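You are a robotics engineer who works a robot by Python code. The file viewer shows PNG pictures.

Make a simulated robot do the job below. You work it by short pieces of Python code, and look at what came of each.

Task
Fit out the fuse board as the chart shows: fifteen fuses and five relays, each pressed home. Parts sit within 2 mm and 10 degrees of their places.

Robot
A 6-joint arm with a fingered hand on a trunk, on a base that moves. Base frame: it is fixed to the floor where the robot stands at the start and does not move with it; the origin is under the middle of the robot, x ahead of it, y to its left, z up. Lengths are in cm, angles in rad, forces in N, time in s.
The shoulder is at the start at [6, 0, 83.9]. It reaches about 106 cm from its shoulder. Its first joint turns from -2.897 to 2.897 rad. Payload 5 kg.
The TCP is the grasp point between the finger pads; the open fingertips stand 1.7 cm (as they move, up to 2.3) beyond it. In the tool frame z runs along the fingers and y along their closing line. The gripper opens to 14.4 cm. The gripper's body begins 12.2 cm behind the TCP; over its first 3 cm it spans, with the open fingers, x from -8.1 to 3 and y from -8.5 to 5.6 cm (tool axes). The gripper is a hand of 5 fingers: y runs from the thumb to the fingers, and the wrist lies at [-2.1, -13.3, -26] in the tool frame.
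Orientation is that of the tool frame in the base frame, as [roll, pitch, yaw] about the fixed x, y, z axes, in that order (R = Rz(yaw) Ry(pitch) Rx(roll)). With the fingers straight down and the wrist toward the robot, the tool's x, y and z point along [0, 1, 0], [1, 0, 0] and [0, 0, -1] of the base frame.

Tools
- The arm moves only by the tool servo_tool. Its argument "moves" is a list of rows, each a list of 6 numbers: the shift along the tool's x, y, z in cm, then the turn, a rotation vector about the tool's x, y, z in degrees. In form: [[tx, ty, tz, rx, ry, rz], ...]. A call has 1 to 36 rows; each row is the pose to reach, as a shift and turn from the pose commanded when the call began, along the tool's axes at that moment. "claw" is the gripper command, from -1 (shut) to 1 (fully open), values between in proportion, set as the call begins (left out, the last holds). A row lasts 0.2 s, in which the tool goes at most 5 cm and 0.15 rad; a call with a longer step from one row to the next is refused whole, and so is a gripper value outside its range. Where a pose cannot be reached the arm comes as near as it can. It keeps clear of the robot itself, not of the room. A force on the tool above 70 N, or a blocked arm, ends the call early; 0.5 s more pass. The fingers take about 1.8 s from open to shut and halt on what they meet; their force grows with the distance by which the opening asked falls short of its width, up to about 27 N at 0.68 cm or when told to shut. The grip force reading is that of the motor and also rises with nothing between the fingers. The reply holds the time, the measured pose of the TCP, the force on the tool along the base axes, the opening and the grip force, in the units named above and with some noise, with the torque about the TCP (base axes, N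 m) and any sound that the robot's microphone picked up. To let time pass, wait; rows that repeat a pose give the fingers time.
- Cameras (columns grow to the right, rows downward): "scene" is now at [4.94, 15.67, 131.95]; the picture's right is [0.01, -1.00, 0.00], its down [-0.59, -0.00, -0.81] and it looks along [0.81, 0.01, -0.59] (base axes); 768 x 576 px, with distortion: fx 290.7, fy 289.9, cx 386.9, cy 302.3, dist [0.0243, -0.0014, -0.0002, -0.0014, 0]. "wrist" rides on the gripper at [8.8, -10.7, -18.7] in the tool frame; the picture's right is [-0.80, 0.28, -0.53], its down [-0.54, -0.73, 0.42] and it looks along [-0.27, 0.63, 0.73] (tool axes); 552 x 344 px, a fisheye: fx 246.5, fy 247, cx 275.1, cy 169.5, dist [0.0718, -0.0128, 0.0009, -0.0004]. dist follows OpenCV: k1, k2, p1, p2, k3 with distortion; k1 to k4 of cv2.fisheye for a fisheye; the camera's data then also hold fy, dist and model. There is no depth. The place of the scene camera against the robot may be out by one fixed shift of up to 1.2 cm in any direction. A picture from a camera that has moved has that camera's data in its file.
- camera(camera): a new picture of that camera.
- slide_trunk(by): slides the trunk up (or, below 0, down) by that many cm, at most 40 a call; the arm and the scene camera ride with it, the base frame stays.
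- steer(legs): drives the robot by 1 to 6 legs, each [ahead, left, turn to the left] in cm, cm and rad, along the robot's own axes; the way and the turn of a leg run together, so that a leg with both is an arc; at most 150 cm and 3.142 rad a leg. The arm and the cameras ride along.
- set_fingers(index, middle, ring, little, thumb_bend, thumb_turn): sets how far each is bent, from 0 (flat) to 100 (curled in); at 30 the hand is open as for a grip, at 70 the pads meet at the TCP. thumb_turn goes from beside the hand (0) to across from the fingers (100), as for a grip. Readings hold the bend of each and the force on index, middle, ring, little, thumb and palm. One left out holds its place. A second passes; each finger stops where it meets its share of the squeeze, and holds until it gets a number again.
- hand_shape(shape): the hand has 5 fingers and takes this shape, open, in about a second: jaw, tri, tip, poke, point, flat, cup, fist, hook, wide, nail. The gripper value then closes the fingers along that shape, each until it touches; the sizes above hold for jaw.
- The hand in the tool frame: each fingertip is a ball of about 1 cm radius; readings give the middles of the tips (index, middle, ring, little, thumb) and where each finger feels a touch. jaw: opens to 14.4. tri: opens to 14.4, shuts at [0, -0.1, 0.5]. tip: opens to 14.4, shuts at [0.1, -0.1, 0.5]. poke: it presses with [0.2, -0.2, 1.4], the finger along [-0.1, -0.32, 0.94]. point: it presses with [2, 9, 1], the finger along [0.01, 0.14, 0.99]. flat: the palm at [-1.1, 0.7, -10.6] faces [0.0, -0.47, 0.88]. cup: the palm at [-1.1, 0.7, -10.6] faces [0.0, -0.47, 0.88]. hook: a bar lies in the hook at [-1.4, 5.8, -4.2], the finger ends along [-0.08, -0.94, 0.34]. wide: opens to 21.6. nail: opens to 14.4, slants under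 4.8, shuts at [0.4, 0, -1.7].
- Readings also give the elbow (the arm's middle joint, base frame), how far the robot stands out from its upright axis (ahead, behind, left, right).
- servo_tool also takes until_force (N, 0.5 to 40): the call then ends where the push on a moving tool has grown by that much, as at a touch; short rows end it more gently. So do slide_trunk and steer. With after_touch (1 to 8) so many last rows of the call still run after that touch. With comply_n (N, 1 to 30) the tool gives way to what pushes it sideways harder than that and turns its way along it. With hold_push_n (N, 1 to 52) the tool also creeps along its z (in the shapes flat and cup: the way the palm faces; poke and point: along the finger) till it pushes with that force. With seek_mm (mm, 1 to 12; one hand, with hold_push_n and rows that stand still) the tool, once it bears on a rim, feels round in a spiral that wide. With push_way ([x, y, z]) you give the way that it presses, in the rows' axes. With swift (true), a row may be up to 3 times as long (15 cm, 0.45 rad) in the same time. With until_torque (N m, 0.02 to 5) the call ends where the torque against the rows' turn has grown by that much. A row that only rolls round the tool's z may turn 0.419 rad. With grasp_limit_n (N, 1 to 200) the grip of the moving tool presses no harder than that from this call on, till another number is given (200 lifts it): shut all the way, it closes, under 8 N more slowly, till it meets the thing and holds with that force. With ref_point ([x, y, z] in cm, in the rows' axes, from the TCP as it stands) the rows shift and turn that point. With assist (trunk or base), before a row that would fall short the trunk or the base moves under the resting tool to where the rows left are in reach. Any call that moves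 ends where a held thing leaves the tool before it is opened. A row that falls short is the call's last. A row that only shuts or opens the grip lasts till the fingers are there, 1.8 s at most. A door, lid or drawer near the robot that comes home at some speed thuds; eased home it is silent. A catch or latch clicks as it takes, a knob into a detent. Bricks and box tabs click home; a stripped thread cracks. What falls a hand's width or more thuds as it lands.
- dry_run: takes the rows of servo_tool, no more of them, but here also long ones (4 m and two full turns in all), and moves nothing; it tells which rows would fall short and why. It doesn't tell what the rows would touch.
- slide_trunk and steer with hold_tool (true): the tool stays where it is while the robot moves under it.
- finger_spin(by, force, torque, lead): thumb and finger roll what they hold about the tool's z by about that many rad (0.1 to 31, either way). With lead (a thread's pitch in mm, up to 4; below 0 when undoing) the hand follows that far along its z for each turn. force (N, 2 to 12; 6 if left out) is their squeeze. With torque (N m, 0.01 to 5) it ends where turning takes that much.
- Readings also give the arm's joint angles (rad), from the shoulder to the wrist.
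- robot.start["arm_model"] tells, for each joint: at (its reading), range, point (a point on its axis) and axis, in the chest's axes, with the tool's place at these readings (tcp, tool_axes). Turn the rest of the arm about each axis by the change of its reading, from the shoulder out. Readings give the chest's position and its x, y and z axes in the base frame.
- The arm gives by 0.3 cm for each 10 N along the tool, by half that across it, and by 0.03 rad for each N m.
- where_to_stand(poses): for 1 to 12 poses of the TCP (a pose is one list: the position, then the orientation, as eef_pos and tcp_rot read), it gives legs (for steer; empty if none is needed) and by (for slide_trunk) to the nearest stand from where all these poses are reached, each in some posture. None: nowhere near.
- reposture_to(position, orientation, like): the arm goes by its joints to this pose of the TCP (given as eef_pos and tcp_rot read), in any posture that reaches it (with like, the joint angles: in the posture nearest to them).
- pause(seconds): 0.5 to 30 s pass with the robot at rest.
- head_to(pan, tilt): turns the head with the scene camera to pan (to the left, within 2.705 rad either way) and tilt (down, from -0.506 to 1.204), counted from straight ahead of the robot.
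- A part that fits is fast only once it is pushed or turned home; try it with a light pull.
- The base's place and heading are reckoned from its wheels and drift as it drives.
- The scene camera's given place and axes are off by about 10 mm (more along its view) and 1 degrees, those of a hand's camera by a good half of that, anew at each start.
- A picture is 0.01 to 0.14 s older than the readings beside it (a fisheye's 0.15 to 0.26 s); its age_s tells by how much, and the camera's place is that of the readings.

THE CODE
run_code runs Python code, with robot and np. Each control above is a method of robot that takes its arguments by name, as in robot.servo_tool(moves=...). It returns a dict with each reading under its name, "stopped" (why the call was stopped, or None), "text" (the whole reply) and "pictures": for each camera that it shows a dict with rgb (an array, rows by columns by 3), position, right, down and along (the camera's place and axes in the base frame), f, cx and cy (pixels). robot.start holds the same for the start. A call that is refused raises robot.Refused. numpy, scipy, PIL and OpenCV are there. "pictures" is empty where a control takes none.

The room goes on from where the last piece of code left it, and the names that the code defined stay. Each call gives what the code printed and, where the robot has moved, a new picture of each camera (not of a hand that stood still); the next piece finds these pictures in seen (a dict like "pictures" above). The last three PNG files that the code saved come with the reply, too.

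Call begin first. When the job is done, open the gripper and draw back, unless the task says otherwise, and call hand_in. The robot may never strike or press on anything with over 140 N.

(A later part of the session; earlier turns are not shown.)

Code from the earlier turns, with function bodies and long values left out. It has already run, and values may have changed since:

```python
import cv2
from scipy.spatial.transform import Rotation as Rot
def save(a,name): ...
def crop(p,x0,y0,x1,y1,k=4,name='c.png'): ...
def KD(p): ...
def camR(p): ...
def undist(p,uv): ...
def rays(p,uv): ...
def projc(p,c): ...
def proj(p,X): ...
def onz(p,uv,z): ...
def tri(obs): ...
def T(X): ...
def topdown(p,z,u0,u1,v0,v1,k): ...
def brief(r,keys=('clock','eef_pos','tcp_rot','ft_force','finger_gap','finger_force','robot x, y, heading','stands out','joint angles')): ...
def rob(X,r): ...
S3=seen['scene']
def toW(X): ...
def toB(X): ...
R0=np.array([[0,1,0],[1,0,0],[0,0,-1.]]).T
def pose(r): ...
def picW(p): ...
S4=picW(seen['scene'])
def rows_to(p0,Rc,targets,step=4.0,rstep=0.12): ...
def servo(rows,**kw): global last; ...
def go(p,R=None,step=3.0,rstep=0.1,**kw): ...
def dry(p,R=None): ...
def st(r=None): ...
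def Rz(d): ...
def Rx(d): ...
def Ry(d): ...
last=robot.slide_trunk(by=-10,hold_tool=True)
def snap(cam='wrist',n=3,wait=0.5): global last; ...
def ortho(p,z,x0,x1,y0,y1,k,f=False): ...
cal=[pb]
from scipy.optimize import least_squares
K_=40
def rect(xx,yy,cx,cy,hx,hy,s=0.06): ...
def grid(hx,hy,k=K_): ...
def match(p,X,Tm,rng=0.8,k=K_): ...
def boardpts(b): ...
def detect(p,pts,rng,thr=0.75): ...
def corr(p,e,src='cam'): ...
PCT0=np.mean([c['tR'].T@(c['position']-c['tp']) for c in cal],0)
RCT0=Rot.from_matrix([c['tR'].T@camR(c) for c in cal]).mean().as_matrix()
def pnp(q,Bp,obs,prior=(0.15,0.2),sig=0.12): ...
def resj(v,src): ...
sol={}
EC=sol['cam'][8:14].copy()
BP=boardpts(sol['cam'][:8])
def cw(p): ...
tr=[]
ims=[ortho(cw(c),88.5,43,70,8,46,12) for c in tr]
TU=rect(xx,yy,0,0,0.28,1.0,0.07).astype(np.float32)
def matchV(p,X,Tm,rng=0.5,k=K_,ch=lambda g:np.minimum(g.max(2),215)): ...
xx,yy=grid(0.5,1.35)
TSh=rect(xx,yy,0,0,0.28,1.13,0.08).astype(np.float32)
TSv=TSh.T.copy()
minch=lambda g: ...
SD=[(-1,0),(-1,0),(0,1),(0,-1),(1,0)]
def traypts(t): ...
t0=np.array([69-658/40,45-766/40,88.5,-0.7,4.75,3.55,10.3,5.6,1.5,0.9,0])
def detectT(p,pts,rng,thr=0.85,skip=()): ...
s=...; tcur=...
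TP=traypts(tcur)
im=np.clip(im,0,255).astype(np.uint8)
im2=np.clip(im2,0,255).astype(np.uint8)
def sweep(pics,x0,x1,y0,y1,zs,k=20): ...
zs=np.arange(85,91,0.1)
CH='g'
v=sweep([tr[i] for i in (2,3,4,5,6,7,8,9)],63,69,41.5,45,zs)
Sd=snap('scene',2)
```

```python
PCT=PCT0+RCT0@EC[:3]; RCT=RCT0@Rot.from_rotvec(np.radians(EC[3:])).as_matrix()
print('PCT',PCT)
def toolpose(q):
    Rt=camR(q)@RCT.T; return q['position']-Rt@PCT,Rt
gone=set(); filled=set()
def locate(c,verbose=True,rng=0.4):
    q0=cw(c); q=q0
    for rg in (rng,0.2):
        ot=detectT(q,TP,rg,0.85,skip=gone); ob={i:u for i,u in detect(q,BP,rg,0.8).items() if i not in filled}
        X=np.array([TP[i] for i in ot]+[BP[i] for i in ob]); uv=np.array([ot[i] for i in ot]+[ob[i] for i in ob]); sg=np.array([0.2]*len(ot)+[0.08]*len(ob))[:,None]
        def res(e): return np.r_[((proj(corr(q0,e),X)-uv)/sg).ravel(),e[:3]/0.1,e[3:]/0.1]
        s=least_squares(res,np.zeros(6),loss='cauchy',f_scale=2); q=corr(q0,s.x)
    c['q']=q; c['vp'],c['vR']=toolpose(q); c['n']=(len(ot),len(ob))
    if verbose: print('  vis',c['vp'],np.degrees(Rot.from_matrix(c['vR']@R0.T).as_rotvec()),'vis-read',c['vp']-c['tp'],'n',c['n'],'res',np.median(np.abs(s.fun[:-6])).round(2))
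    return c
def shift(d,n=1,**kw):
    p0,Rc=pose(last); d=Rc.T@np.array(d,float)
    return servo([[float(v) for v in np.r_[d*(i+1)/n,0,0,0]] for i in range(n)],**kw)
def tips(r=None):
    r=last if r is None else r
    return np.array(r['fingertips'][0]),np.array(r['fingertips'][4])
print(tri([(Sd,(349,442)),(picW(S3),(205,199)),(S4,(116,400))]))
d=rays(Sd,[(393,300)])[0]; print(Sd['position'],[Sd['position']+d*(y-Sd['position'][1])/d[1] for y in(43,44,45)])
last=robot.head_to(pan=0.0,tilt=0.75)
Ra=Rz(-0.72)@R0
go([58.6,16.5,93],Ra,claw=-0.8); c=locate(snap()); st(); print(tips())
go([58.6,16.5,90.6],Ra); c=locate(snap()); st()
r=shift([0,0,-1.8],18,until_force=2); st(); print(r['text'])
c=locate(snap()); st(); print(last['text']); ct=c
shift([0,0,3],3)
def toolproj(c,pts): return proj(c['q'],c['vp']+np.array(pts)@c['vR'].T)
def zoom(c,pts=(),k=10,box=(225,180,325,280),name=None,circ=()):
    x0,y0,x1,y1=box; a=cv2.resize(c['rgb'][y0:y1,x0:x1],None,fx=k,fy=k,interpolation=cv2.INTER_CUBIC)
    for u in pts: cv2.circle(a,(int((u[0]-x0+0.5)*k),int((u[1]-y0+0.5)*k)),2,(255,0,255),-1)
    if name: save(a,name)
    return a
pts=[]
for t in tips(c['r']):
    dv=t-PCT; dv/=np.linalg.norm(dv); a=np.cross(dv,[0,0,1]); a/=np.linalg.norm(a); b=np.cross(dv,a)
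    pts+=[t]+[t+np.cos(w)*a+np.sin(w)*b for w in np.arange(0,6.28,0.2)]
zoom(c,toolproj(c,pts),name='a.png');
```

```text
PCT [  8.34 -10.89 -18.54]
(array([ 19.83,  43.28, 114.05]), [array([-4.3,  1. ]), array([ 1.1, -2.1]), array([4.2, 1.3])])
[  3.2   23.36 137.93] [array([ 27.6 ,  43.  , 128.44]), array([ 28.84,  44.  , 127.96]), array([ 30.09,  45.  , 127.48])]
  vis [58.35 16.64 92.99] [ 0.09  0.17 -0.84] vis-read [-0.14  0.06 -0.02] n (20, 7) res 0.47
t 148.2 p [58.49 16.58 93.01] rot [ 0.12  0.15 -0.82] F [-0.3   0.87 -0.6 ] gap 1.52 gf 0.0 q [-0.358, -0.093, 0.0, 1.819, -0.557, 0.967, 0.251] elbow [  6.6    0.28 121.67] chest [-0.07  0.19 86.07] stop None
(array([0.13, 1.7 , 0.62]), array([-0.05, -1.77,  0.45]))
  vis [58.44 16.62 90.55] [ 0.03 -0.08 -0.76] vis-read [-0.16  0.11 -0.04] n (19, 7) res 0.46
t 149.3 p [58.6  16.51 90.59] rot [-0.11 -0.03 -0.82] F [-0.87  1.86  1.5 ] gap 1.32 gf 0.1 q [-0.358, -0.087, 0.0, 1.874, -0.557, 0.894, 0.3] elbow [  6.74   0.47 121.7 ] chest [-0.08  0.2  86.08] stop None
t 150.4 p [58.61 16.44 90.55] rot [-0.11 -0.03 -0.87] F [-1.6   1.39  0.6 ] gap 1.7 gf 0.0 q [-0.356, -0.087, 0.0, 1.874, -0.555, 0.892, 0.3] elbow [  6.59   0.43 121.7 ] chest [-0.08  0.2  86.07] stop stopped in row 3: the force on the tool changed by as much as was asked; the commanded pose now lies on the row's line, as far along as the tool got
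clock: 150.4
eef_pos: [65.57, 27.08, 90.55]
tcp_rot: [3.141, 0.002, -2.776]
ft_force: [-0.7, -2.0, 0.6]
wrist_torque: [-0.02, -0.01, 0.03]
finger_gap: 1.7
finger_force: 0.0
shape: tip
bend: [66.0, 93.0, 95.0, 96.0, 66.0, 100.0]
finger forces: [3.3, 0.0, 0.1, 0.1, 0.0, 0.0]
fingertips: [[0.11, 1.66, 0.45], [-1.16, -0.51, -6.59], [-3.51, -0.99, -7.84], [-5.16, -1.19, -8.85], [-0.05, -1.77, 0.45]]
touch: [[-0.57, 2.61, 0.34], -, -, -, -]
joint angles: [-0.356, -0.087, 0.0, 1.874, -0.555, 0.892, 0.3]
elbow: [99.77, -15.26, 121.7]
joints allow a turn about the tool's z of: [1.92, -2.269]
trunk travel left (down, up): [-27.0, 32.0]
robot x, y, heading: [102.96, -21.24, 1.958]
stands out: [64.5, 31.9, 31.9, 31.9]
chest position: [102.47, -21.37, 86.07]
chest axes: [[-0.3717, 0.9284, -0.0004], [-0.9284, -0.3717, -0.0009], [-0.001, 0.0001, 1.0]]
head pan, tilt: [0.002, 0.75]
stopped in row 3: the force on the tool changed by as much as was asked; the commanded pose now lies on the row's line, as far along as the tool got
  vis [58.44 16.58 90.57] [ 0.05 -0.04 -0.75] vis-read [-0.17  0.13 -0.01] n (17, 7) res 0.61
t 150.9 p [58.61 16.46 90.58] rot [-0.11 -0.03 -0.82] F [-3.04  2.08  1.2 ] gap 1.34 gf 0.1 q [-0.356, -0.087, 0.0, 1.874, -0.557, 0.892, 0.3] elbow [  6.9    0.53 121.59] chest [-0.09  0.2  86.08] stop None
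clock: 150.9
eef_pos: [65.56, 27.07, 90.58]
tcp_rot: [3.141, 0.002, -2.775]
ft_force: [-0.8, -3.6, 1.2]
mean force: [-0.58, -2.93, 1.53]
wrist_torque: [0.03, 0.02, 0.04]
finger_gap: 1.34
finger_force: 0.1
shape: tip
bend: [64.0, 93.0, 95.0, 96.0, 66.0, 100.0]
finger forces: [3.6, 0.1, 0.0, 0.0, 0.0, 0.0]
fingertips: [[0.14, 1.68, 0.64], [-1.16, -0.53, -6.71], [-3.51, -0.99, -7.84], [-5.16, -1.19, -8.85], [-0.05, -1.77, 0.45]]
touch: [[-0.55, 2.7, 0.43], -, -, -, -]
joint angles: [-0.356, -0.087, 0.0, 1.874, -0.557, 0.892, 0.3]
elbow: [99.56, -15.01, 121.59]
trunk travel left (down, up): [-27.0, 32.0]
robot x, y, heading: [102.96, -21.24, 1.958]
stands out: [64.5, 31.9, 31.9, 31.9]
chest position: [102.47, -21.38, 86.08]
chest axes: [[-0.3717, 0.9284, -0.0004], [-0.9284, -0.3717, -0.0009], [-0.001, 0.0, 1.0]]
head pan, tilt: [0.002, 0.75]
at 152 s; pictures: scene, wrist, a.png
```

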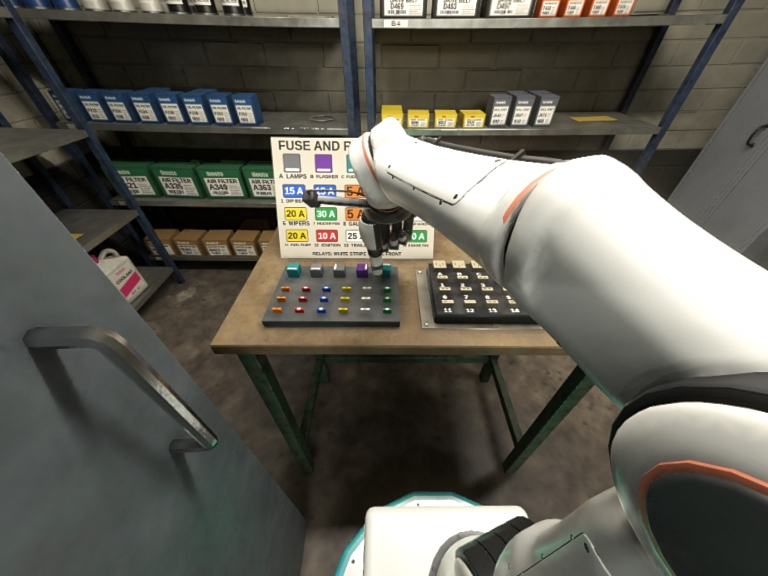

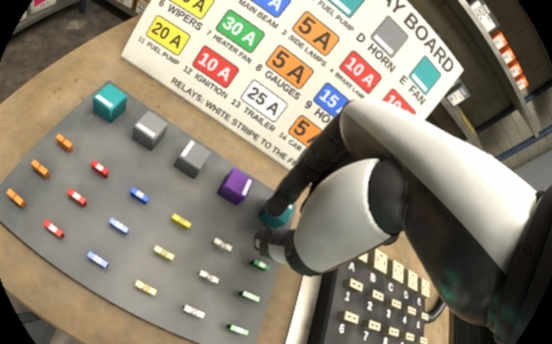

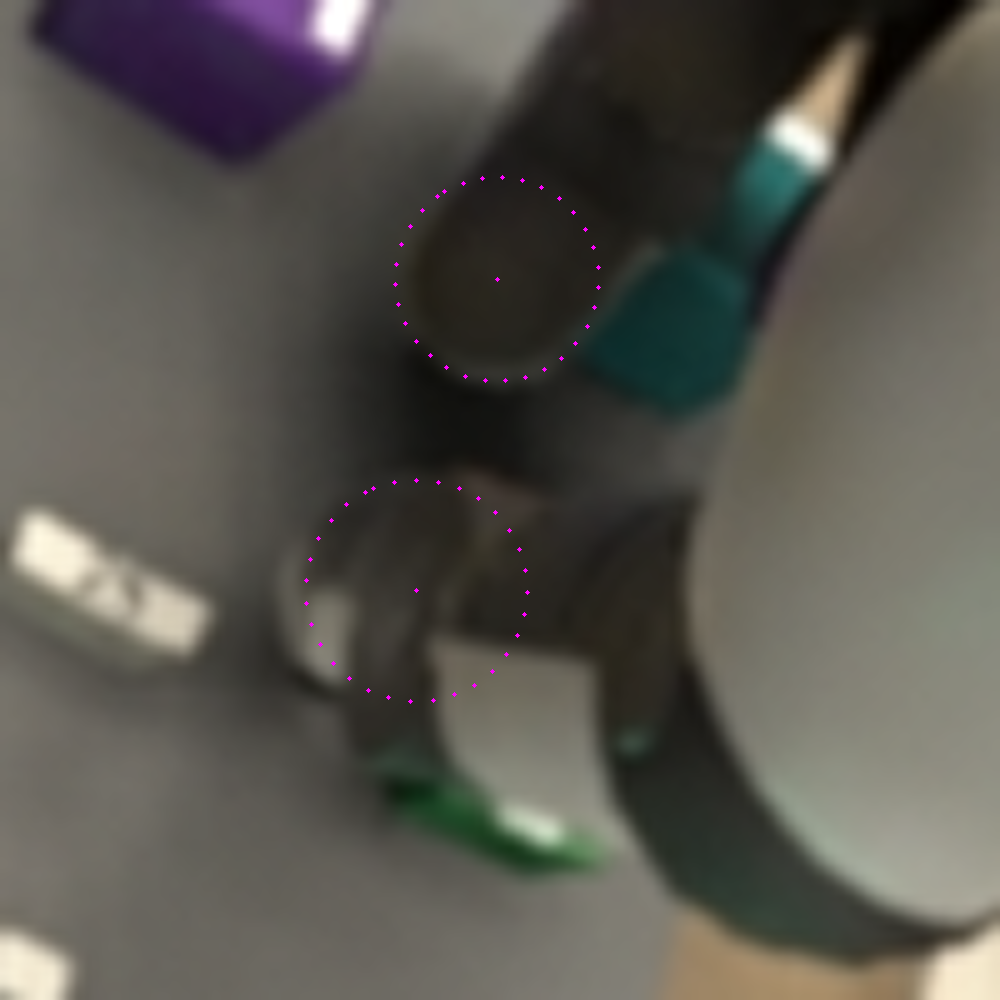

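```python
go([58,14,96],Ra); c=locate(snap())
uv,s=matchV(c['q'],TP[22],TSh,0.5,ch=minch); print('teal relay stripe offset',None if uv is None else onz(c['q'],[uv],TP[22][2])[0]-TP[22],s)
save(ortho(c['q'],90.23,59,66,11,24,60),'b.png')
go([BP[17][0],BP[17][1],96],Ra,claw=-0.9)
go([BP[17][0],BP[17][1],92.7],Ra); c=locate(snap()); st()
r=shift([0,0,-1.5],25,until_force=2); st()
c=locate(snap()); st(); print(last['text']); ct=c
shift([0,0,3],3);
```

```text
vis [57.99 14.06 96.01] [ 0.05 -0.16 -0.79] vis-read [-0.02  0.08  0.02] n (20, 8) res 0.52
teal relay stripe offset [ 0.1  -0.27  0.  ] 0.8606966137886047
  vis [62.89 -8.02 92.6 ] [ 0.38  0.08 -0.74] vis-read [0.03 0.06 0.01] n (2, 11) res 0.53
t 157.2 p [62.86 -8.08 92.59] rot [ 0.23 -0.04 -0.7 ] F [ 0.63 -1.11 -0.9 ] gap 0.54 gf 0.1 q [0.23, -0.009, 0.0, 1.744, -0.051, 0.915, -0.546] elbow [  9.54  -0.86 121.82] chest [-0.05  0.14 86.07] stop None
t 160.0 p [63.03 -8.01 92.16] rot [ 0.23 -0.04 -0.7 ] F [0.2  0.24 0.2 ] gap 0.54 gf 0.1 q [0.227, -0.005, 0.0, 1.749, -0.049, 0.902, -0.543] elbow [  9.47  -0.99 121.35] chest [-0.06  0.14 86.07] stop stopped in row 11: the force on the tool changed by as much as was asked; the commanded pose now lies on the row's line, as far along as the tool got
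  vis [63.03 -7.94 92.22] [ 0.36  0.04 -0.75] vis-read [-0.01  0.07  0.06] n (2, 11) res 0.54
t 160.5 p [63.04 -8.01 92.16] rot [ 0.23 -0.04 -0.7 ] F [-0.11 -0.28  0.1 ] gap 0.54 gf 0.1 q [0.227, -0.005, 0.0, 1.747, -0.049, 0.902, -0.543] elbow [  9.47  -0.99 121.35] chest [-0.06  0.14 86.07] stop None
clock: 160.5
eef_pos: [86.63, 40.28, 92.16]
tcp_rot: [3.141, -0.004, -2.773]
ft_force: [0.3, 0.0, 0.1]
mean force: [-0.04, 0.3, 0.44]
wrist_torque: [-0.06, 0.02, -0.01]
finger_gap: 0.54
finger_force: 0.1
shape: tip
bend: [67.0, 93.0, 95.0, 96.0, 69.0, 100.0]
finger forces: [0.4, 0.0, 0.0, 0.1, 0.0, 0.1]
fingertips: [[0.06, 1.43, 0.62], [-1.25, -0.44, -6.62], [-3.51, -0.99, -7.84], [-5.07, -1.11, -8.8], [-0.06, -1.51, 0.42]]
touch: [[0.06, 1.44, 1.61], -, -, -, -]
joint angles: [0.227, -0.005, 0.0, 1.747, -0.049, 0.902, -0.543]
elbow: [100.02, -12.06, 121.35]
trunk travel left (down, up): [-27.0, 32.0]
robot x, y, heading: [102.96, -21.24, 1.958]
stands out: [69.0, 31.9, 31.9, 31.9]
chest position: [102.51, -21.33, 86.07]
chest axes: [[-0.3717, 0.9284, -0.0008], [-0.9284, -0.3717, -0.0002], [-0.0004, 0.0006, 1.0]]
head pan, tilt: [0.002, 0.75]
at 161 s; pictures: scene, wrist, b.png
```

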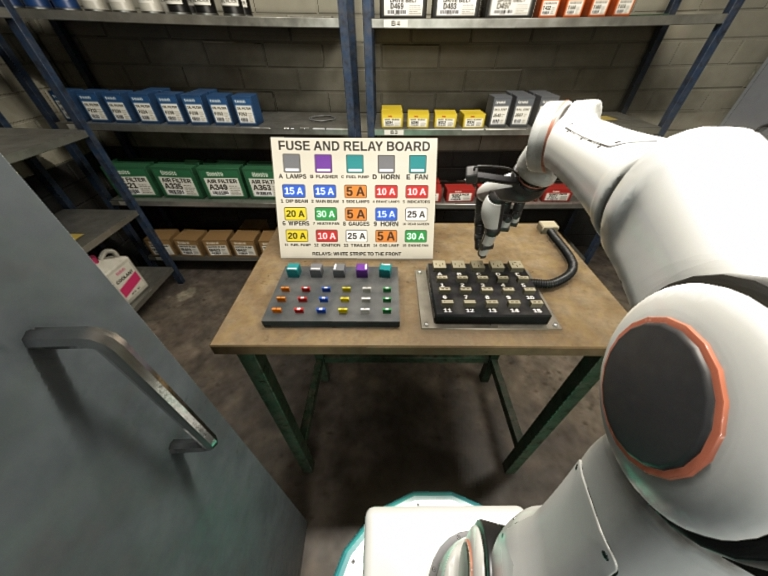

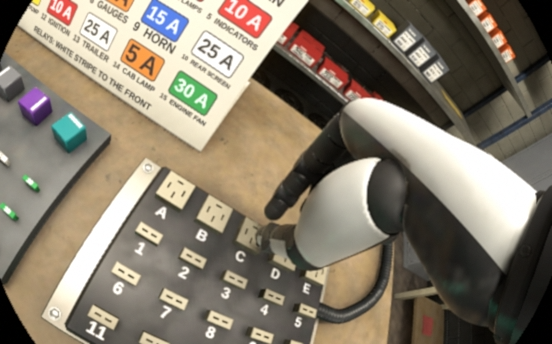

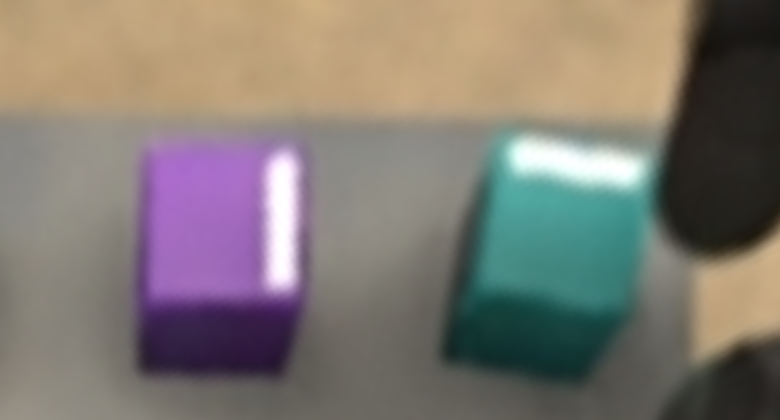

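```python
dz=0.24
EC[:3]+=RCT0.T@np.array([0,0,-dz]); PCT=PCT0+RCT0@EC[:3]; BP[:,2]+=dz; TP[:,2]+=dz
RG=Ry(-4.5)@Rz(-4.5)@R0; PG=np.array([0.11,0,0.5])
Rg=Rz(-0.72)@RG
go([53.6,-8,95],Rg); c=locate(snap()); p0=c['vp'].copy(); t0_=c['tp'].copy()
cum=np.zeros(3)
for d in [[0,0,0],[0.05,0,0],[0.05,0,0],[0.05,0,0],[0.05,0,0],[-0.05,0,0],[-0.05,0,0],[-0.05,0,0],[-0.05,0,0],[0,0.05,0],[0,0.05,0],[0,0.05,0],[0,0.05,0],[0,-0.05,0],[0,-0.05,0],[0,-0.05,0],[0,-0.05,0],[0,0,-0.3],[0,0,-0.3],[0,0,-0.3],[0,0,-0.3],[0,0,0.3],[0,0,0.3],[0,0,0.3],[0,0,0.3]]:
    shift(d); cum+=d; c=locate(snap(n=2),False)
    print(cum,'vis err',c['vp']-p0-cum,'read err',c['tp']-t0_-cum,np.degrees(Rot.from_matrix(c['vR']@Rg.T).as_rotvec()),c['n'])
```

```text
vis [53.54 -8.01 95.01] [ 0.09 -4.33 -5.47] vis-read [-0.12 -0.04 -0.07] n (5, 12) res 0.94
[0. 0. 0.] vis err [ 0.01  0.01 -0.01] read err [-0.01  0.   -0.01] [-0.03  0.23 -0.24] (5, 12)
[0.05 0.   0.  ] vis err [-0.    0.03  0.03] read err [-0.02  0.03  0.05] [-0.02  0.15 -0.21] (5, 12)
[0.1 0.  0. ] vis err [-0.06  0.03  0.04] read err [-0.07  0.02  0.05] [-0.02  0.15 -0.21] (5, 12)
[0.15 0.   0.  ] vis err [-0.07  0.05 -0.  ] read err [-0.15  0.09  0.06] [-0.01  0.21 -0.22] (5, 12)
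[0.2 0.  0. ] vis err [ 0.01  0.08 -0.04] read err [-0.09  0.09 -0.06] [-0.    0.19 -0.22] (5, 12)
[0.15 0.   0.  ] vis err [-0.01 -0.    0.03] read err [ 0.03 -0.08 -0.06] [-0.01  0.17 -0.23] (5, 12)
[0.1 0.  0. ] vis err [-0.07  0.04 -0.04] read err [-0.16 -0.09 -0.05] [-0.01  0.19 -0.22] (5, 12)
[0.05 0.   0.  ] vis err [-0.01  0.03 -0.04] read err [-0.1  -0.09 -0.06] [ 0.    0.19 -0.22] (5, 12)
[0. 0. 0.] vis err [-0.03  0.05  0.02] read err [-0.1   0.05  0.05] [ 0.    0.19 -0.22] (5, 12)
[0.   0.05 0.  ] vis err [-0.03  0.01  0.03] read err [-0.1   0.    0.06] [ 0.    0.21 -0.23] (5, 12)
[0.  0.1 0. ] vis err [-0.1  -0.02 -0.02] read err [-0.19 -0.02 -0.09] [-0.01  0.18 -0.23] (5, 12)
[0.   0.15 0.  ] vis err [-0.07  0.05 -0.05] read err [-0.11 -0.03  0.  ] [ 0.02  0.25 -0.22] (5, 12)
[0.  0.2 0. ] vis err [-0.07  0.01 -0.04] read err [-0.11 -0.08  0.  ] [ 0.    0.26 -0.21] (5, 12)
[0.   0.15 0.  ] vis err [-0.07  0.06 -0.04] read err [-0.11 -0.03  0.  ] [ 0.    0.26 -0.22] (5, 12)
[0.  0.1 0. ] vis err [-0.04  0.03 -0.08] read err [-0.08 -0.06 -0.03] [-0.01  0.19 -0.22] (5, 12)
[0.   0.05 0.  ] vis err [-0.04  0.08 -0.08] read err [-0.08 -0.01 -0.04] [-0.02  0.18 -0.23] (5, 12)
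[0. 0. 0.] vis err [-0.11  0.06 -0.02] read err [-0.26  0.03 -0.05] [-0.03  0.18 -0.23] (5, 12)
[ 0.   0.  -0.3] vis err [-0.05  0.01 -0.01] read err [-0.12 -0.06  0.08] [-0.01  0.19 -0.22] (5, 12)
[ 0.   0.  -0.6] vis err [ 0.01 -0.03 -0.02] read err [ 0.01 -0.09 -0.08] [-0.02  0.2  -0.23] (5, 12)
[ 0.   0.  -0.9] vis err [0.   0.01 0.06] read err [-0.1   0.02  0.07] [-0.02  0.17 -0.22] (5, 12)
[ 0.   0.  -1.2] vis err [ 0.04 -0.07  0.01] read err [ 0.01 -0.09  0.05] [-0.03  0.16 -0.24] (4, 12)
[ 0.   0.  -0.9] vis err [-0.01 -0.02  0.02] read err [-0.17 -0.16  0.09] [-0.02  0.17 -0.22] (5, 12)
[ 0.   0.  -0.6] vis err [ 0.02  0.   -0.02] read err [-0.11  0.05 -0.07] [-0.02  0.17 -0.22] (5, 12)
[ 0.   0.  -0.3] vis err [ 0.05 -0.08 -0.06] read err [ 0.02 -0.12  0.  ] [-0.01  0.18 -0.23] (5, 12)
[0. 0. 0.] vis err [-0.06 -0.04 -0.01] read err [-0.01 -0.1  -0.02] [-0.05  0.13 -0.21] (5, 12)
at 188 s; pictures: scene, wrist
```

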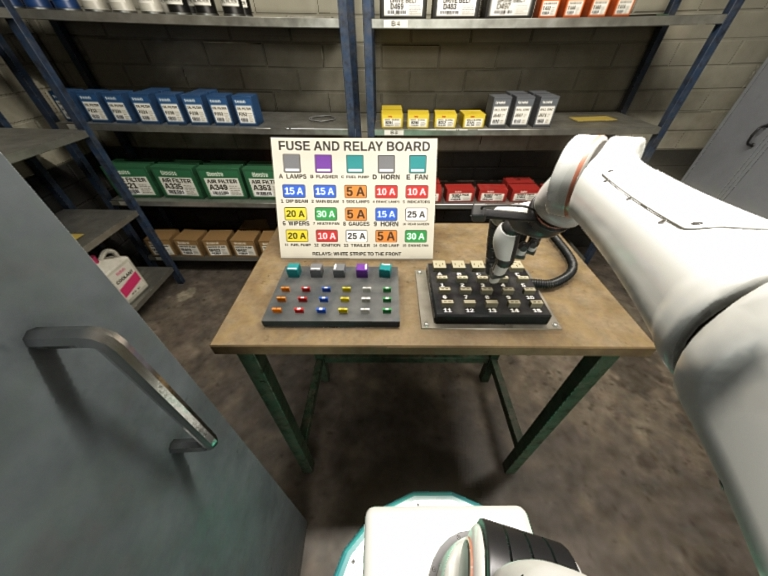

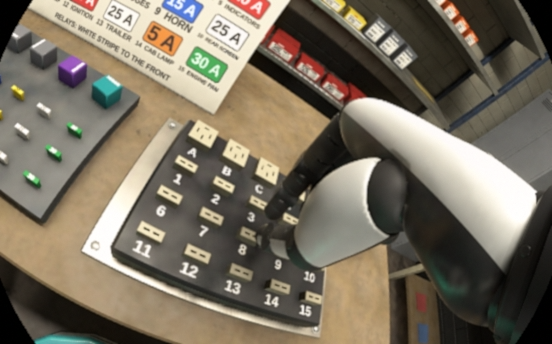

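```python
def gpos(c,pg=None): return c['vp']+c['vR']@(PG if pg is None else pg)
def goG(X,R,pg=None,**kw): return go(np.array(X,float)-R@(PG if pg is None else pg),R,**kw)
def relmove(d,drot=None,n=1,pg=None,**kw):
    # world shift d of point pg, world rotation vector drot (rad) about it
    p0,Rc=pose(last); pg=PG if pg is None else pg; rows=[]
    for i in range(1,n+1):
        rv=np.zeros(3) if drot is None else Rc.T@np.array(drot)*i/n
        t=Rc.T@np.array(d,float)*i/n+pg-Rot.from_rotvec(rv).apply(pg)
        rows.append([float(v) for v in np.r_[t,np.degrees(rv)]])
    return servo(rows,**kw)
def align(X,R,pg=None,tol=0.05,it=4,verbose=True,loc=None):
    for k in range(it+1):
        c=(loc or locate)(snap(n=2),False); e=np.array(X)-gpos(c,pg); er=Rot.from_matrix(R@c['vR'].T).as_rotvec()
        if verbose: print('   align err',e,np.degrees(er),c['n'])
        if (np.abs(e[:2]).max()<tol and abs(e[2])<0.1 and np.degrees(np.linalg.norm(er))<0.6) or k==it: break
        assert np.linalg.norm(e)<1.2
        relmove(e*(1 if k==0 else 0.8),er if np.degrees(np.linalg.norm(er))>0.3 else None,pg=pg)
    return c
ZT=88.04; F0=TP[5].copy(); gone={22}
goG([F0[0],F0[1],94],Rg,claw=-0.8)
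goG([F0[0],F0[1],91.2],Rg); c=align([F0[0],F0[1],91.2],Rg); c1=c; print(tips())
shift([0,0,-1.7],4,until_force=3); st()
c=align([F0[0],F0[1],89.45],Rg); c2=c
r=shift([0,0,-0.7],10,until_force=2); st()
c=locate(snap()); print(gpos(c)); print(last['text']); c3=c
save(np.hstack([zoom(x,[proj(x['q'],F0)[0]],k=6) for x in(c1,c2,c3)]),'a.png')
```

```text
align err [ 0.21 -0.15  0.09] [-0.25 -0.19 -0.09] (19, 2)
   align err [-0.01  0.08  0.02] [-0.2   0.33 -0.07] (19, 2)
   align err [ 0.   -0.03 -0.04] [-0.13 -0.14  0.43] (19, 2)
(array([0.11, 1.74, 0.58]), array([ 0.08, -1.73,  0.42]))
t 194.6 p [48.86 14.18 90.12] rot [ 0.13 -4.4  -5.47] F [0.26 0.11 0.4 ] gap 1.28 gf 0.1 q [-0.452, -0.407, 0.0, 2.197, -0.749, 0.901, 0.579] elbow [ -3.18  -4.67 120.19] chest [-0.11  0.18 86.08] stop None
   align err [-0.08  0.01 -0.1 ] [-0.19 -0.17  0.39] (19, 2)
   align err [ 0.01 -0.05 -0.06] [-0.14 -0.16 -0.09] (19, 2)
   align err [-0.   -0.   -0.02] [-0.14 -0.15 -0.1 ] (19, 2)
t 198.2 p [48.86 14.05 89.86] rot [ 0.04 -4.4  -5.06] F [-0.2   0.84  1.9 ] gap 1.29 gf 0.1 q [-0.447, -0.408, 0.0, 2.203, -0.737, 0.89, 0.565] elbow [ -3.5   -4.54 120.2 ] chest [-0.11  0.18 86.08] stop stopped in row 3: the force on the tool changed by as much as was asked; the commanded pose now lies on the row's line, as far along as the tool got
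  vis [48.74 14.08 89.91] [ 0.33 -4.27 -5.13] vis-read [-0.13  0.02  0.05] n (19, 2) res 0.54
[48.78 14.19 89.41]
clock: 198.7
eef_pos: [71.41, 18.92, 89.86]
tcp_rot: [3.065, -0.004, -2.849]
ft_force: [-0.1, 0.4, 1.4]
mean force: [-0.06, -0.33, 1.5]
wrist_torque: [-0.09, -0.01, 0.02]
finger_gap: 1.29
finger_force: 0.1
shape: tip
bend: [65.0, 93.0, 95.0, 96.0, 67.0, 100.0]
finger forces: [0.1, 0.0, 0.1, 0.0, 1.4, 0.0]
fingertips: [[0.11, 1.74, 0.58], [-1.25, -0.44, -6.62], [-3.51, -0.99, -7.84], [-5.07, -1.11, -8.8], [0.08, -1.73, 0.42]]
touch: [-, -, -, -, [0.51, -2.32, 1.8]]
joint angles: [-0.447, -0.408, 0.0, 2.203, -0.737, 0.89, 0.565]
elbow: [108.13, -22.78, 120.2]
trunk travel left (down, up): [-27.0, 32.0]
robot x, y, heading: [102.96, -21.24, 1.958]
stands out: [54.5, 31.9, 31.9, 31.9]
chest position: [102.49, -21.39, 86.08]
chest axes: [[-0.3717, 0.9284, -0.0001], [-0.9284, -0.3717, -0.0006], [-0.0006, -0.0001, 1.0]]
head pan, tilt: [0.002, 0.75]
at 199 s; pictures: scene, wrist, a.png
```

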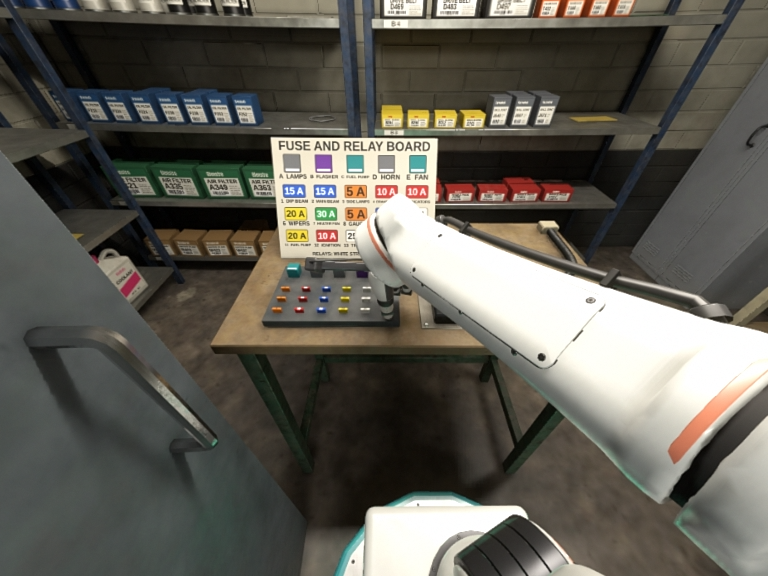

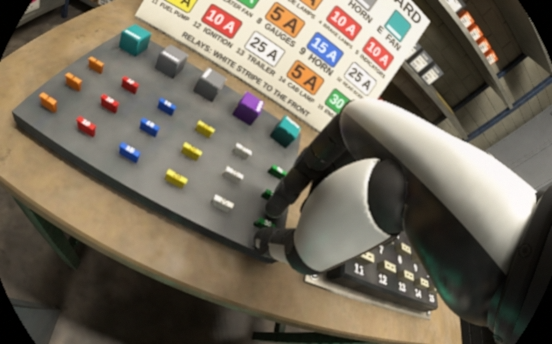

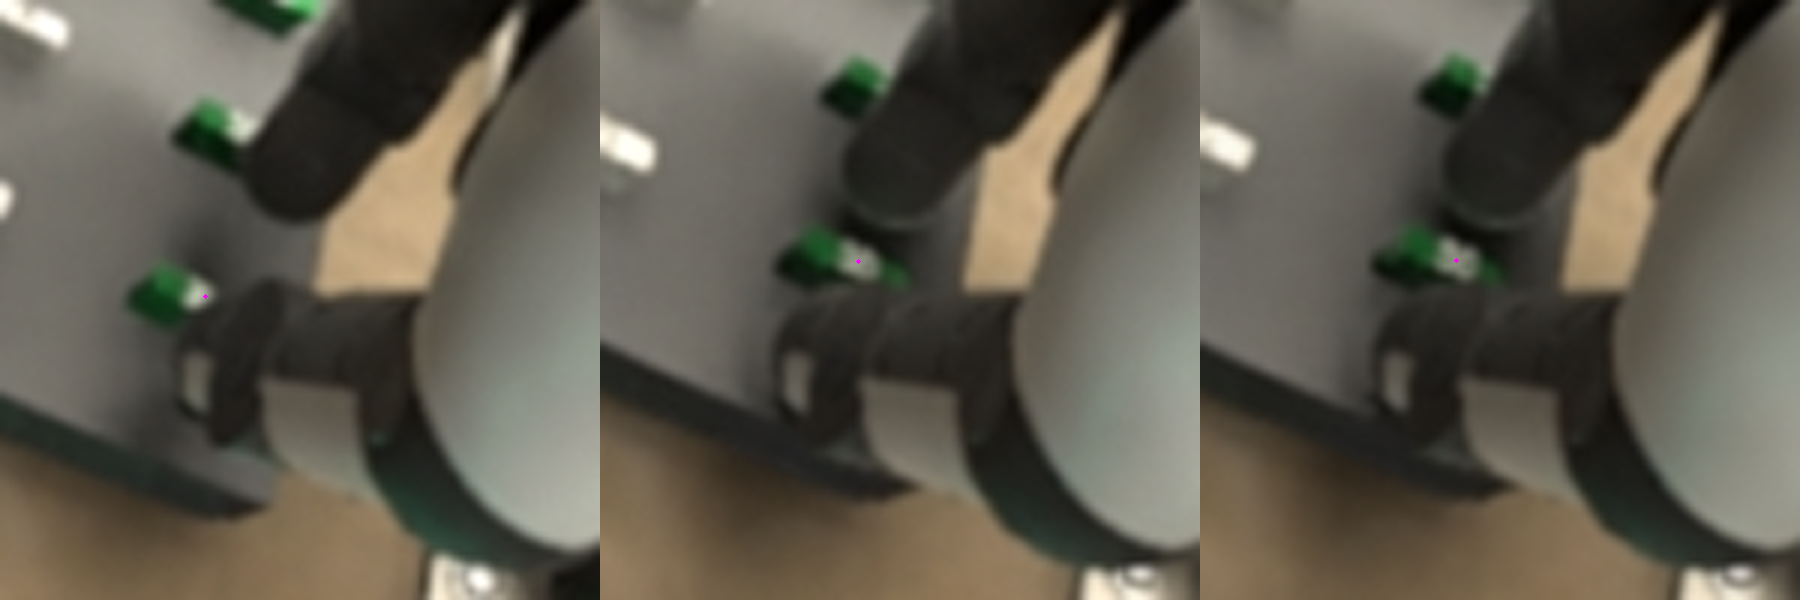

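```python
shift([0,0,6],4)
go([52,0,105],R0)
Rs=Rz(62)@R0
for p in ([36,-2,122],[32,1,124]): print(dry(p,Rs).split('\n')[0])
```

```text
every row is in reach
would fall short: row 4 (row 4: joint 5 at its end (1 is at the shoulder); short by 0.6 cm and 0.017 rad; the last pose is in reach with the trunk moved by 5.0 cm; with assist the robot looks for a place from which the rows are in reach)
at 202 s; pictures: scene, wrist
```

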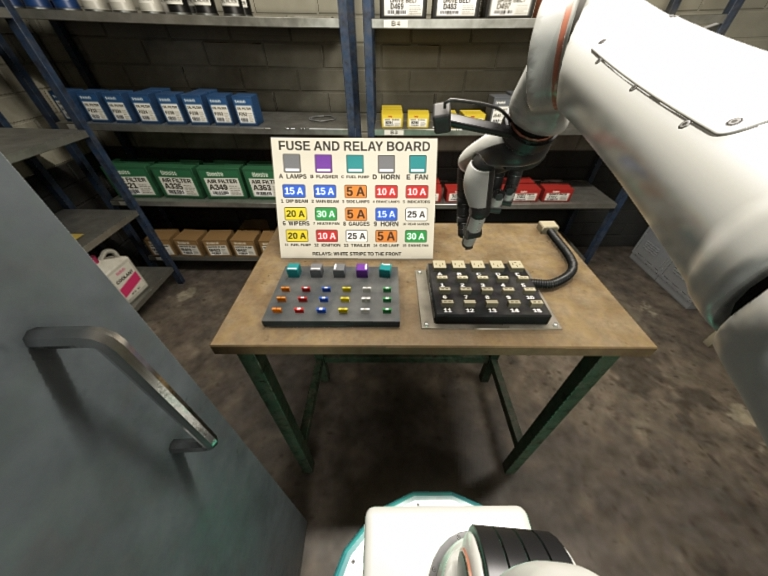

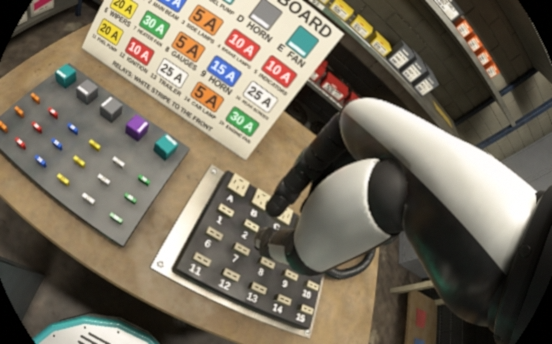

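```python
go([36,-2,122],Rs); st()
ims=[]
def sideview(c,k=60,h=6):
    ys=h-(np.arange(2*h*k)+0.5)/k; zs=-8+(np.arange(11*k)+0.5)/k
    yy,zz=np.meshgrid(-ys,zs); X=np.stack([0*yy,yy,zz],-1).reshape(-1,3)@c['tR'].T+c['tp']
    uv=proj(c,X).reshape(yy.shape+(2,)).astype(np.float32)
    a=cv2.remap(c['f32'],uv[...,0],uv[...,1],cv2.INTER_CUBIC); a=(255*(np.clip(a,0,255)/255)**0.6).astype(np.uint8)
    for t in tips(c['r']): cv2.circle(a,(int((t[1]+h)*k),int((t[2]+8)*k)),k,(255,0,255),1)
    return a
for sh in('tip','nail'):
    last=robot.hand_shape(shape=sh)
    for cl in(-0.8,-0.92):
        servo([[0]*6]*2,claw=cl); c=snap('scene',4); ims.append(sideview(c)); print(sh,cl,last['finger_gap'],tips(),last['bend'])
save(np.vstack([np.hstack(ims[:2]),np.hstack(ims[2:])]),'a.png')
```

```text
t 204.5 p [ 36.12  -1.87 122.03] rot [-0.41 -0.36 62.1 ] F [-0.43 -0.26  0.7 ] gap 1.4 gf 0.1 q [0.52, -0.173, 0.0, 1.141, -0.508, 2.819, -2.464] elbow [  3.84   1.38 121.43] chest [-0.1   0.15 86.07] stop None
tip -0.8 1.13 (array([0.05, 1.77, 0.6 ]), array([ 0.05, -1.91,  0.52])) [65.0, 93.0, 95.0, 96.0, 67.0, 100.0]
tip -0.92 0.43 (array([0.07, 1.3 , 0.59]), array([-0.05, -1.49,  0.34])) [67.0, 93.0, 95.0, 96.0, 68.0, 100.0]
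nail -0.8 1.36 (array([ 0.4 ,  1.71, -1.53]), array([ 0.38, -1.93, -1.8 ])) [73.0, 93.0, 95.0, 96.0, 51.0, 100.0]
nail -0.92 0.61 (array([ 0.49,  1.36, -1.57]), array([ 0.3 , -1.45, -1.84])) [74.0, 93.0, 95.0, 96.0, 54.0, 100.0]
at 216 s; pictures: scene, wrist, a.png
```

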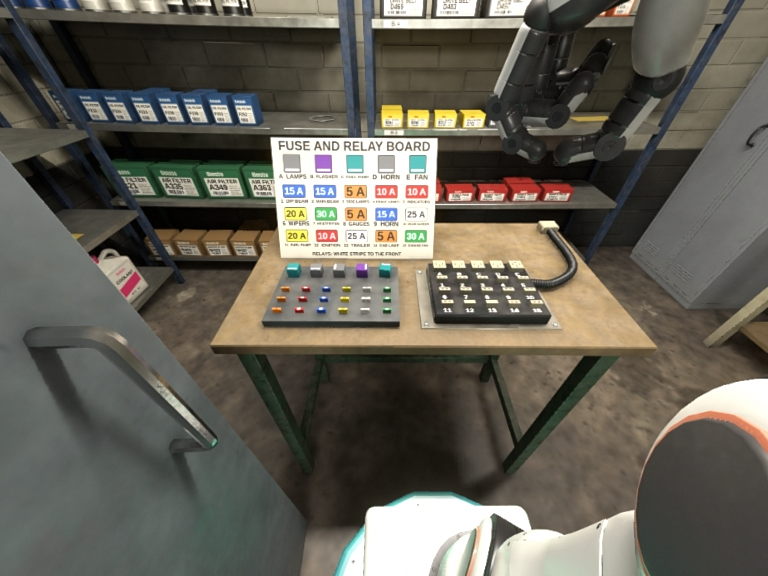

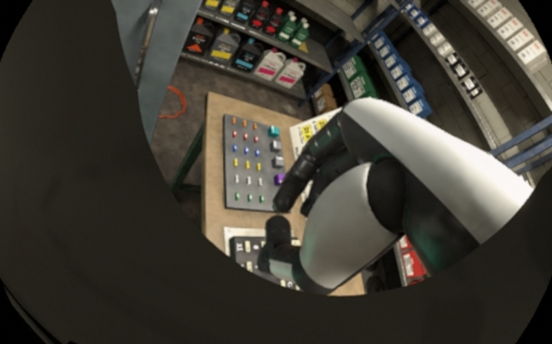

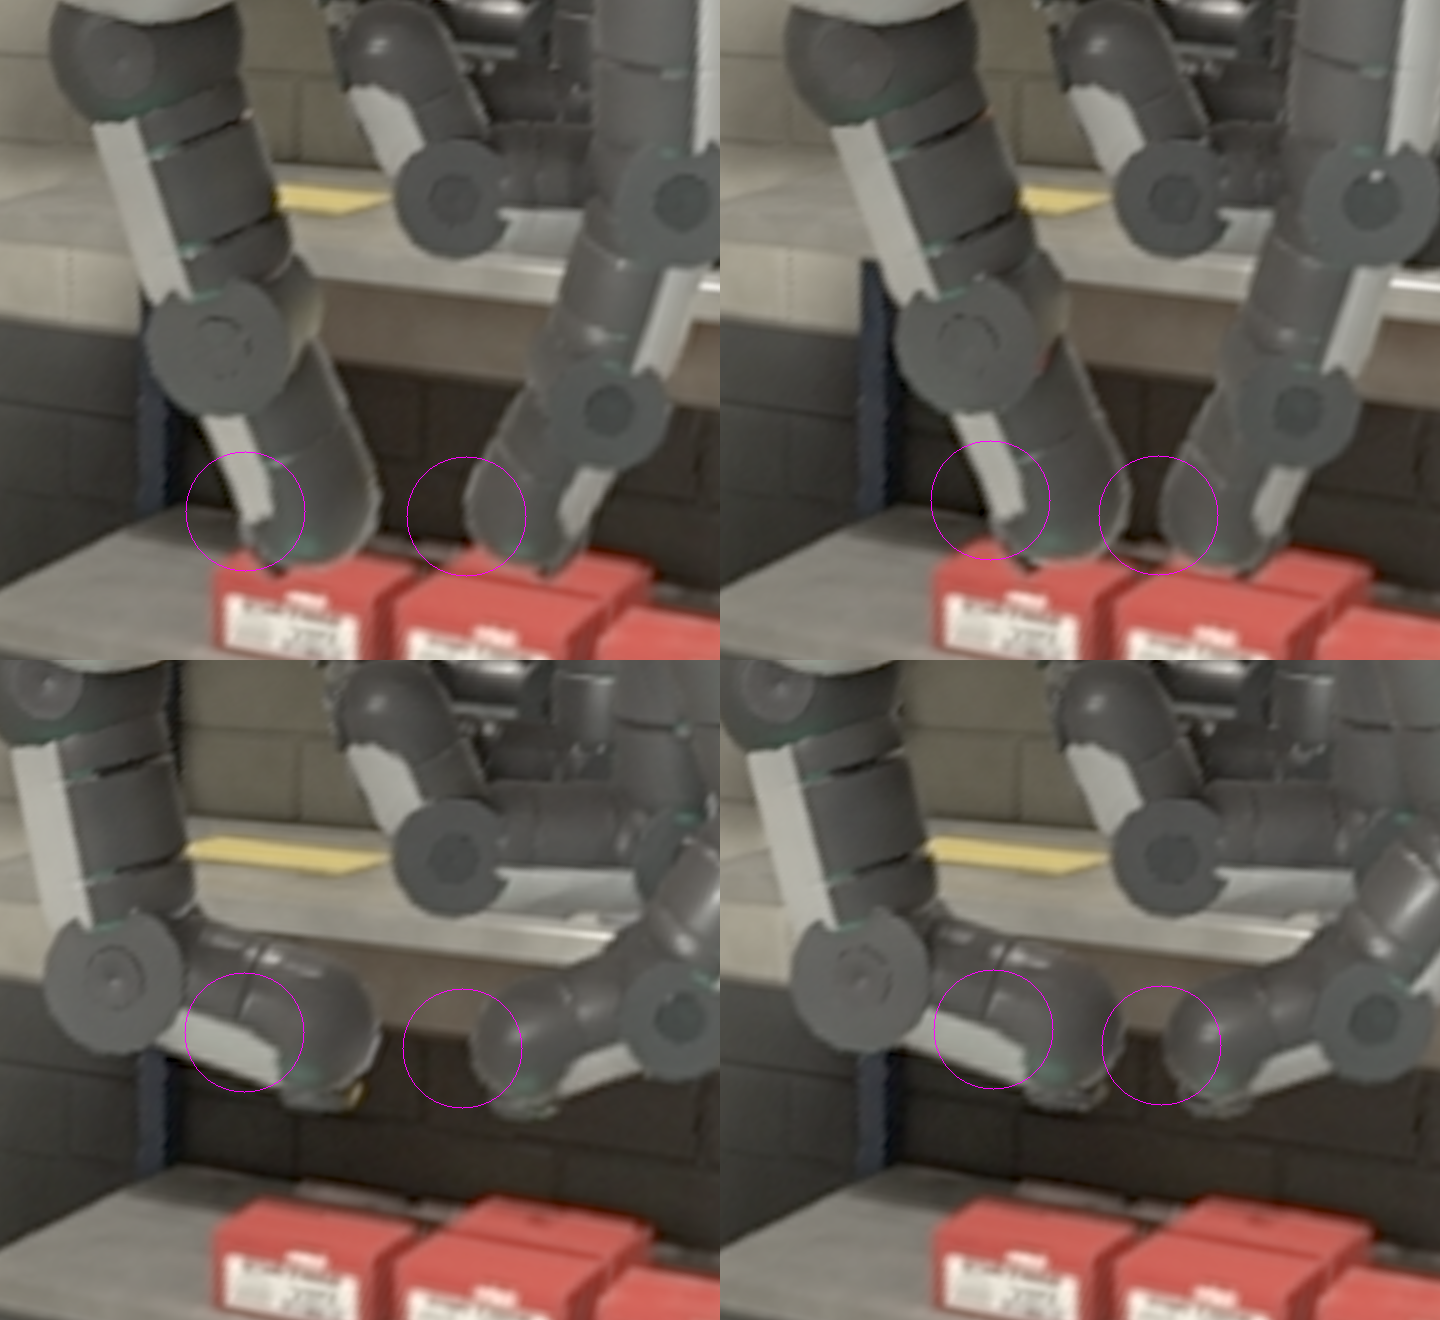

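```python
last=robot.hand_shape(shape='tip')
go([52,0,105],R0,claw=-0.8)
RG=Ry(1.0)@Rz(-3.5)@R0; PG=np.array([0.08,-0.05,0.5]); Rg=Rz(-0.72)@RG
goG([F0[0],F0[1],94],Rg)
goG([F0[0],F0[1],91.0],Rg); c=align([F0[0],F0[1],91.0],Rg)
shift([0,0,-1.45],4,until_force=3); st()
c=align([F0[0],F0[1],89.55],Rg)
r=shift([0,0,-0.7],10,until_force=3); st()
c1=locate(snap()); print(gpos(c1)); print(last['finger forces'],last.get('touch'),tips())
r=servo([[0]*6]*3,claw=-1,grasp_limit_n=7,hold_push_n=3); st()
c2=locate(snap()); print(gpos(c2)); print(last['text'])
save(np.hstack([zoom(x,[proj(x['q'],F0)[0]],k=10,box=(235,195,305,265)) for x in(c1,c2)]),'a.png')
```

```text
align err [ 0.17 -0.08  0.02] [-0.02 -0.18 -0.25] (19, 3)
   align err [ 0.03 -0.04  0.07] [ 0.04 -0.15  0.27] (19, 4)
t 225.3 p [48.9  14.19 90.02] rot [-0.25  1.02 -4.48] F [ 0.    0.54 -0.2 ] gap 1.34 gf 0.1 q [-0.414, -0.347, 0.0, 2.119, -0.646, 0.981, 0.41] elbow [ -1.43  -3.31 120.74] chest [-0.1   0.18 86.08] stop None
   align err [0.04 0.   0.05] [ 0.04 -0.22  0.29] (19, 3)
t 227.8 p [49.03 14.31 89.8 ] rot [-0.13  1.07 -4.48] F [-0.61  0.89  1.5 ] gap 1.35 gf 0.1 q [-0.414, -0.344, 0.0, 2.122, -0.646, 0.972, 0.417] elbow [ -1.24  -3.48 120.73] chest [-0.11  0.18 86.07] stop stopped in row 8: the force on the tool changed by as much as was asked; the commanded pose now lies on the row's line, as far along as the tool got
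  vis [48.87 14.26 89.77] [-0.02  1.08 -4.47] vis-read [-0.15 -0.03 -0.02] n (19, 3) res 0.49
[48.81 14.35 89.27]
[2.1, 0.0, 0.0, 0.1, 0.0, 0.1] [[0.54, 1.93, 1.81], None, None, None, None] (array([0.13, 1.61, 0.56]), array([ 0.02, -1.81,  0.54]))
t 229.7 p [48.99 14.32 89.81] rot [-0.25  0.96 -4.54] F [ 0.35 -0.46  1.1 ] gap 0.17 gf 7.1 q [-0.415, -0.344, 0.0, 2.122, -0.649, 0.974, 0.419] elbow [ -1.71  -3.35 120.76] chest [-0.1   0.18 86.07] stop None
  vis [48.83 14.28 89.79] [-0.04  1.1  -4.49] vis-read [-0.16 -0.03 -0.02] n (19, 3) res 0.51
[48.78 14.37 89.29]
clock: 230.2
eef_pos: [71.12, 18.94, 89.81]
tcp_rot: [-3.125, 0.005, -2.84]
ft_force: [0.4, 0.4, 1.1]
mean force: [-0.22, 0.42, 1.29]
wrist_torque: [0.03, -0.01, 0.0]
finger_gap: 0.16
finger_force: 6.9
shape: tip
bend: [68.0, 100.0, 100.0, 100.0, 71.0, 100.0]
finger forces: [7.3, 0.0, 0.0, 0.1, 5.9, 0.1]
fingertips: [[0.19, 1.12, 0.62], [-1.17, -0.54, -8.08], [-3.41, -0.93, -9.08], [-5.2, -0.79, -9.89], [-0.01, -1.12, 0.39]]
touch: [[0.19, 0.49, 0.73], -, -, -, [0.04, -0.28, 0.48]]
joint angles: [-0.415, -0.344, 0.0, 2.122, -0.649, 0.974, 0.419]
elbow: [106.36, -21.56, 120.76]
trunk travel left (down, up): [-27.0, 32.0]
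robot x, y, heading: [102.96, -21.24, 1.958]
stands out: [55.2, 31.9, 31.9, 31.9]
chest position: [102.49, -21.38, 86.07]
chest axes: [[-0.3717, 0.9284, -0.0002], [-0.9284, -0.3717, -0.0006], [-0.0007, 0.0, 1.0]]
head pan, tilt: [0.002, 0.75]
at 230 s; pictures: scene, wrist, a.png
```

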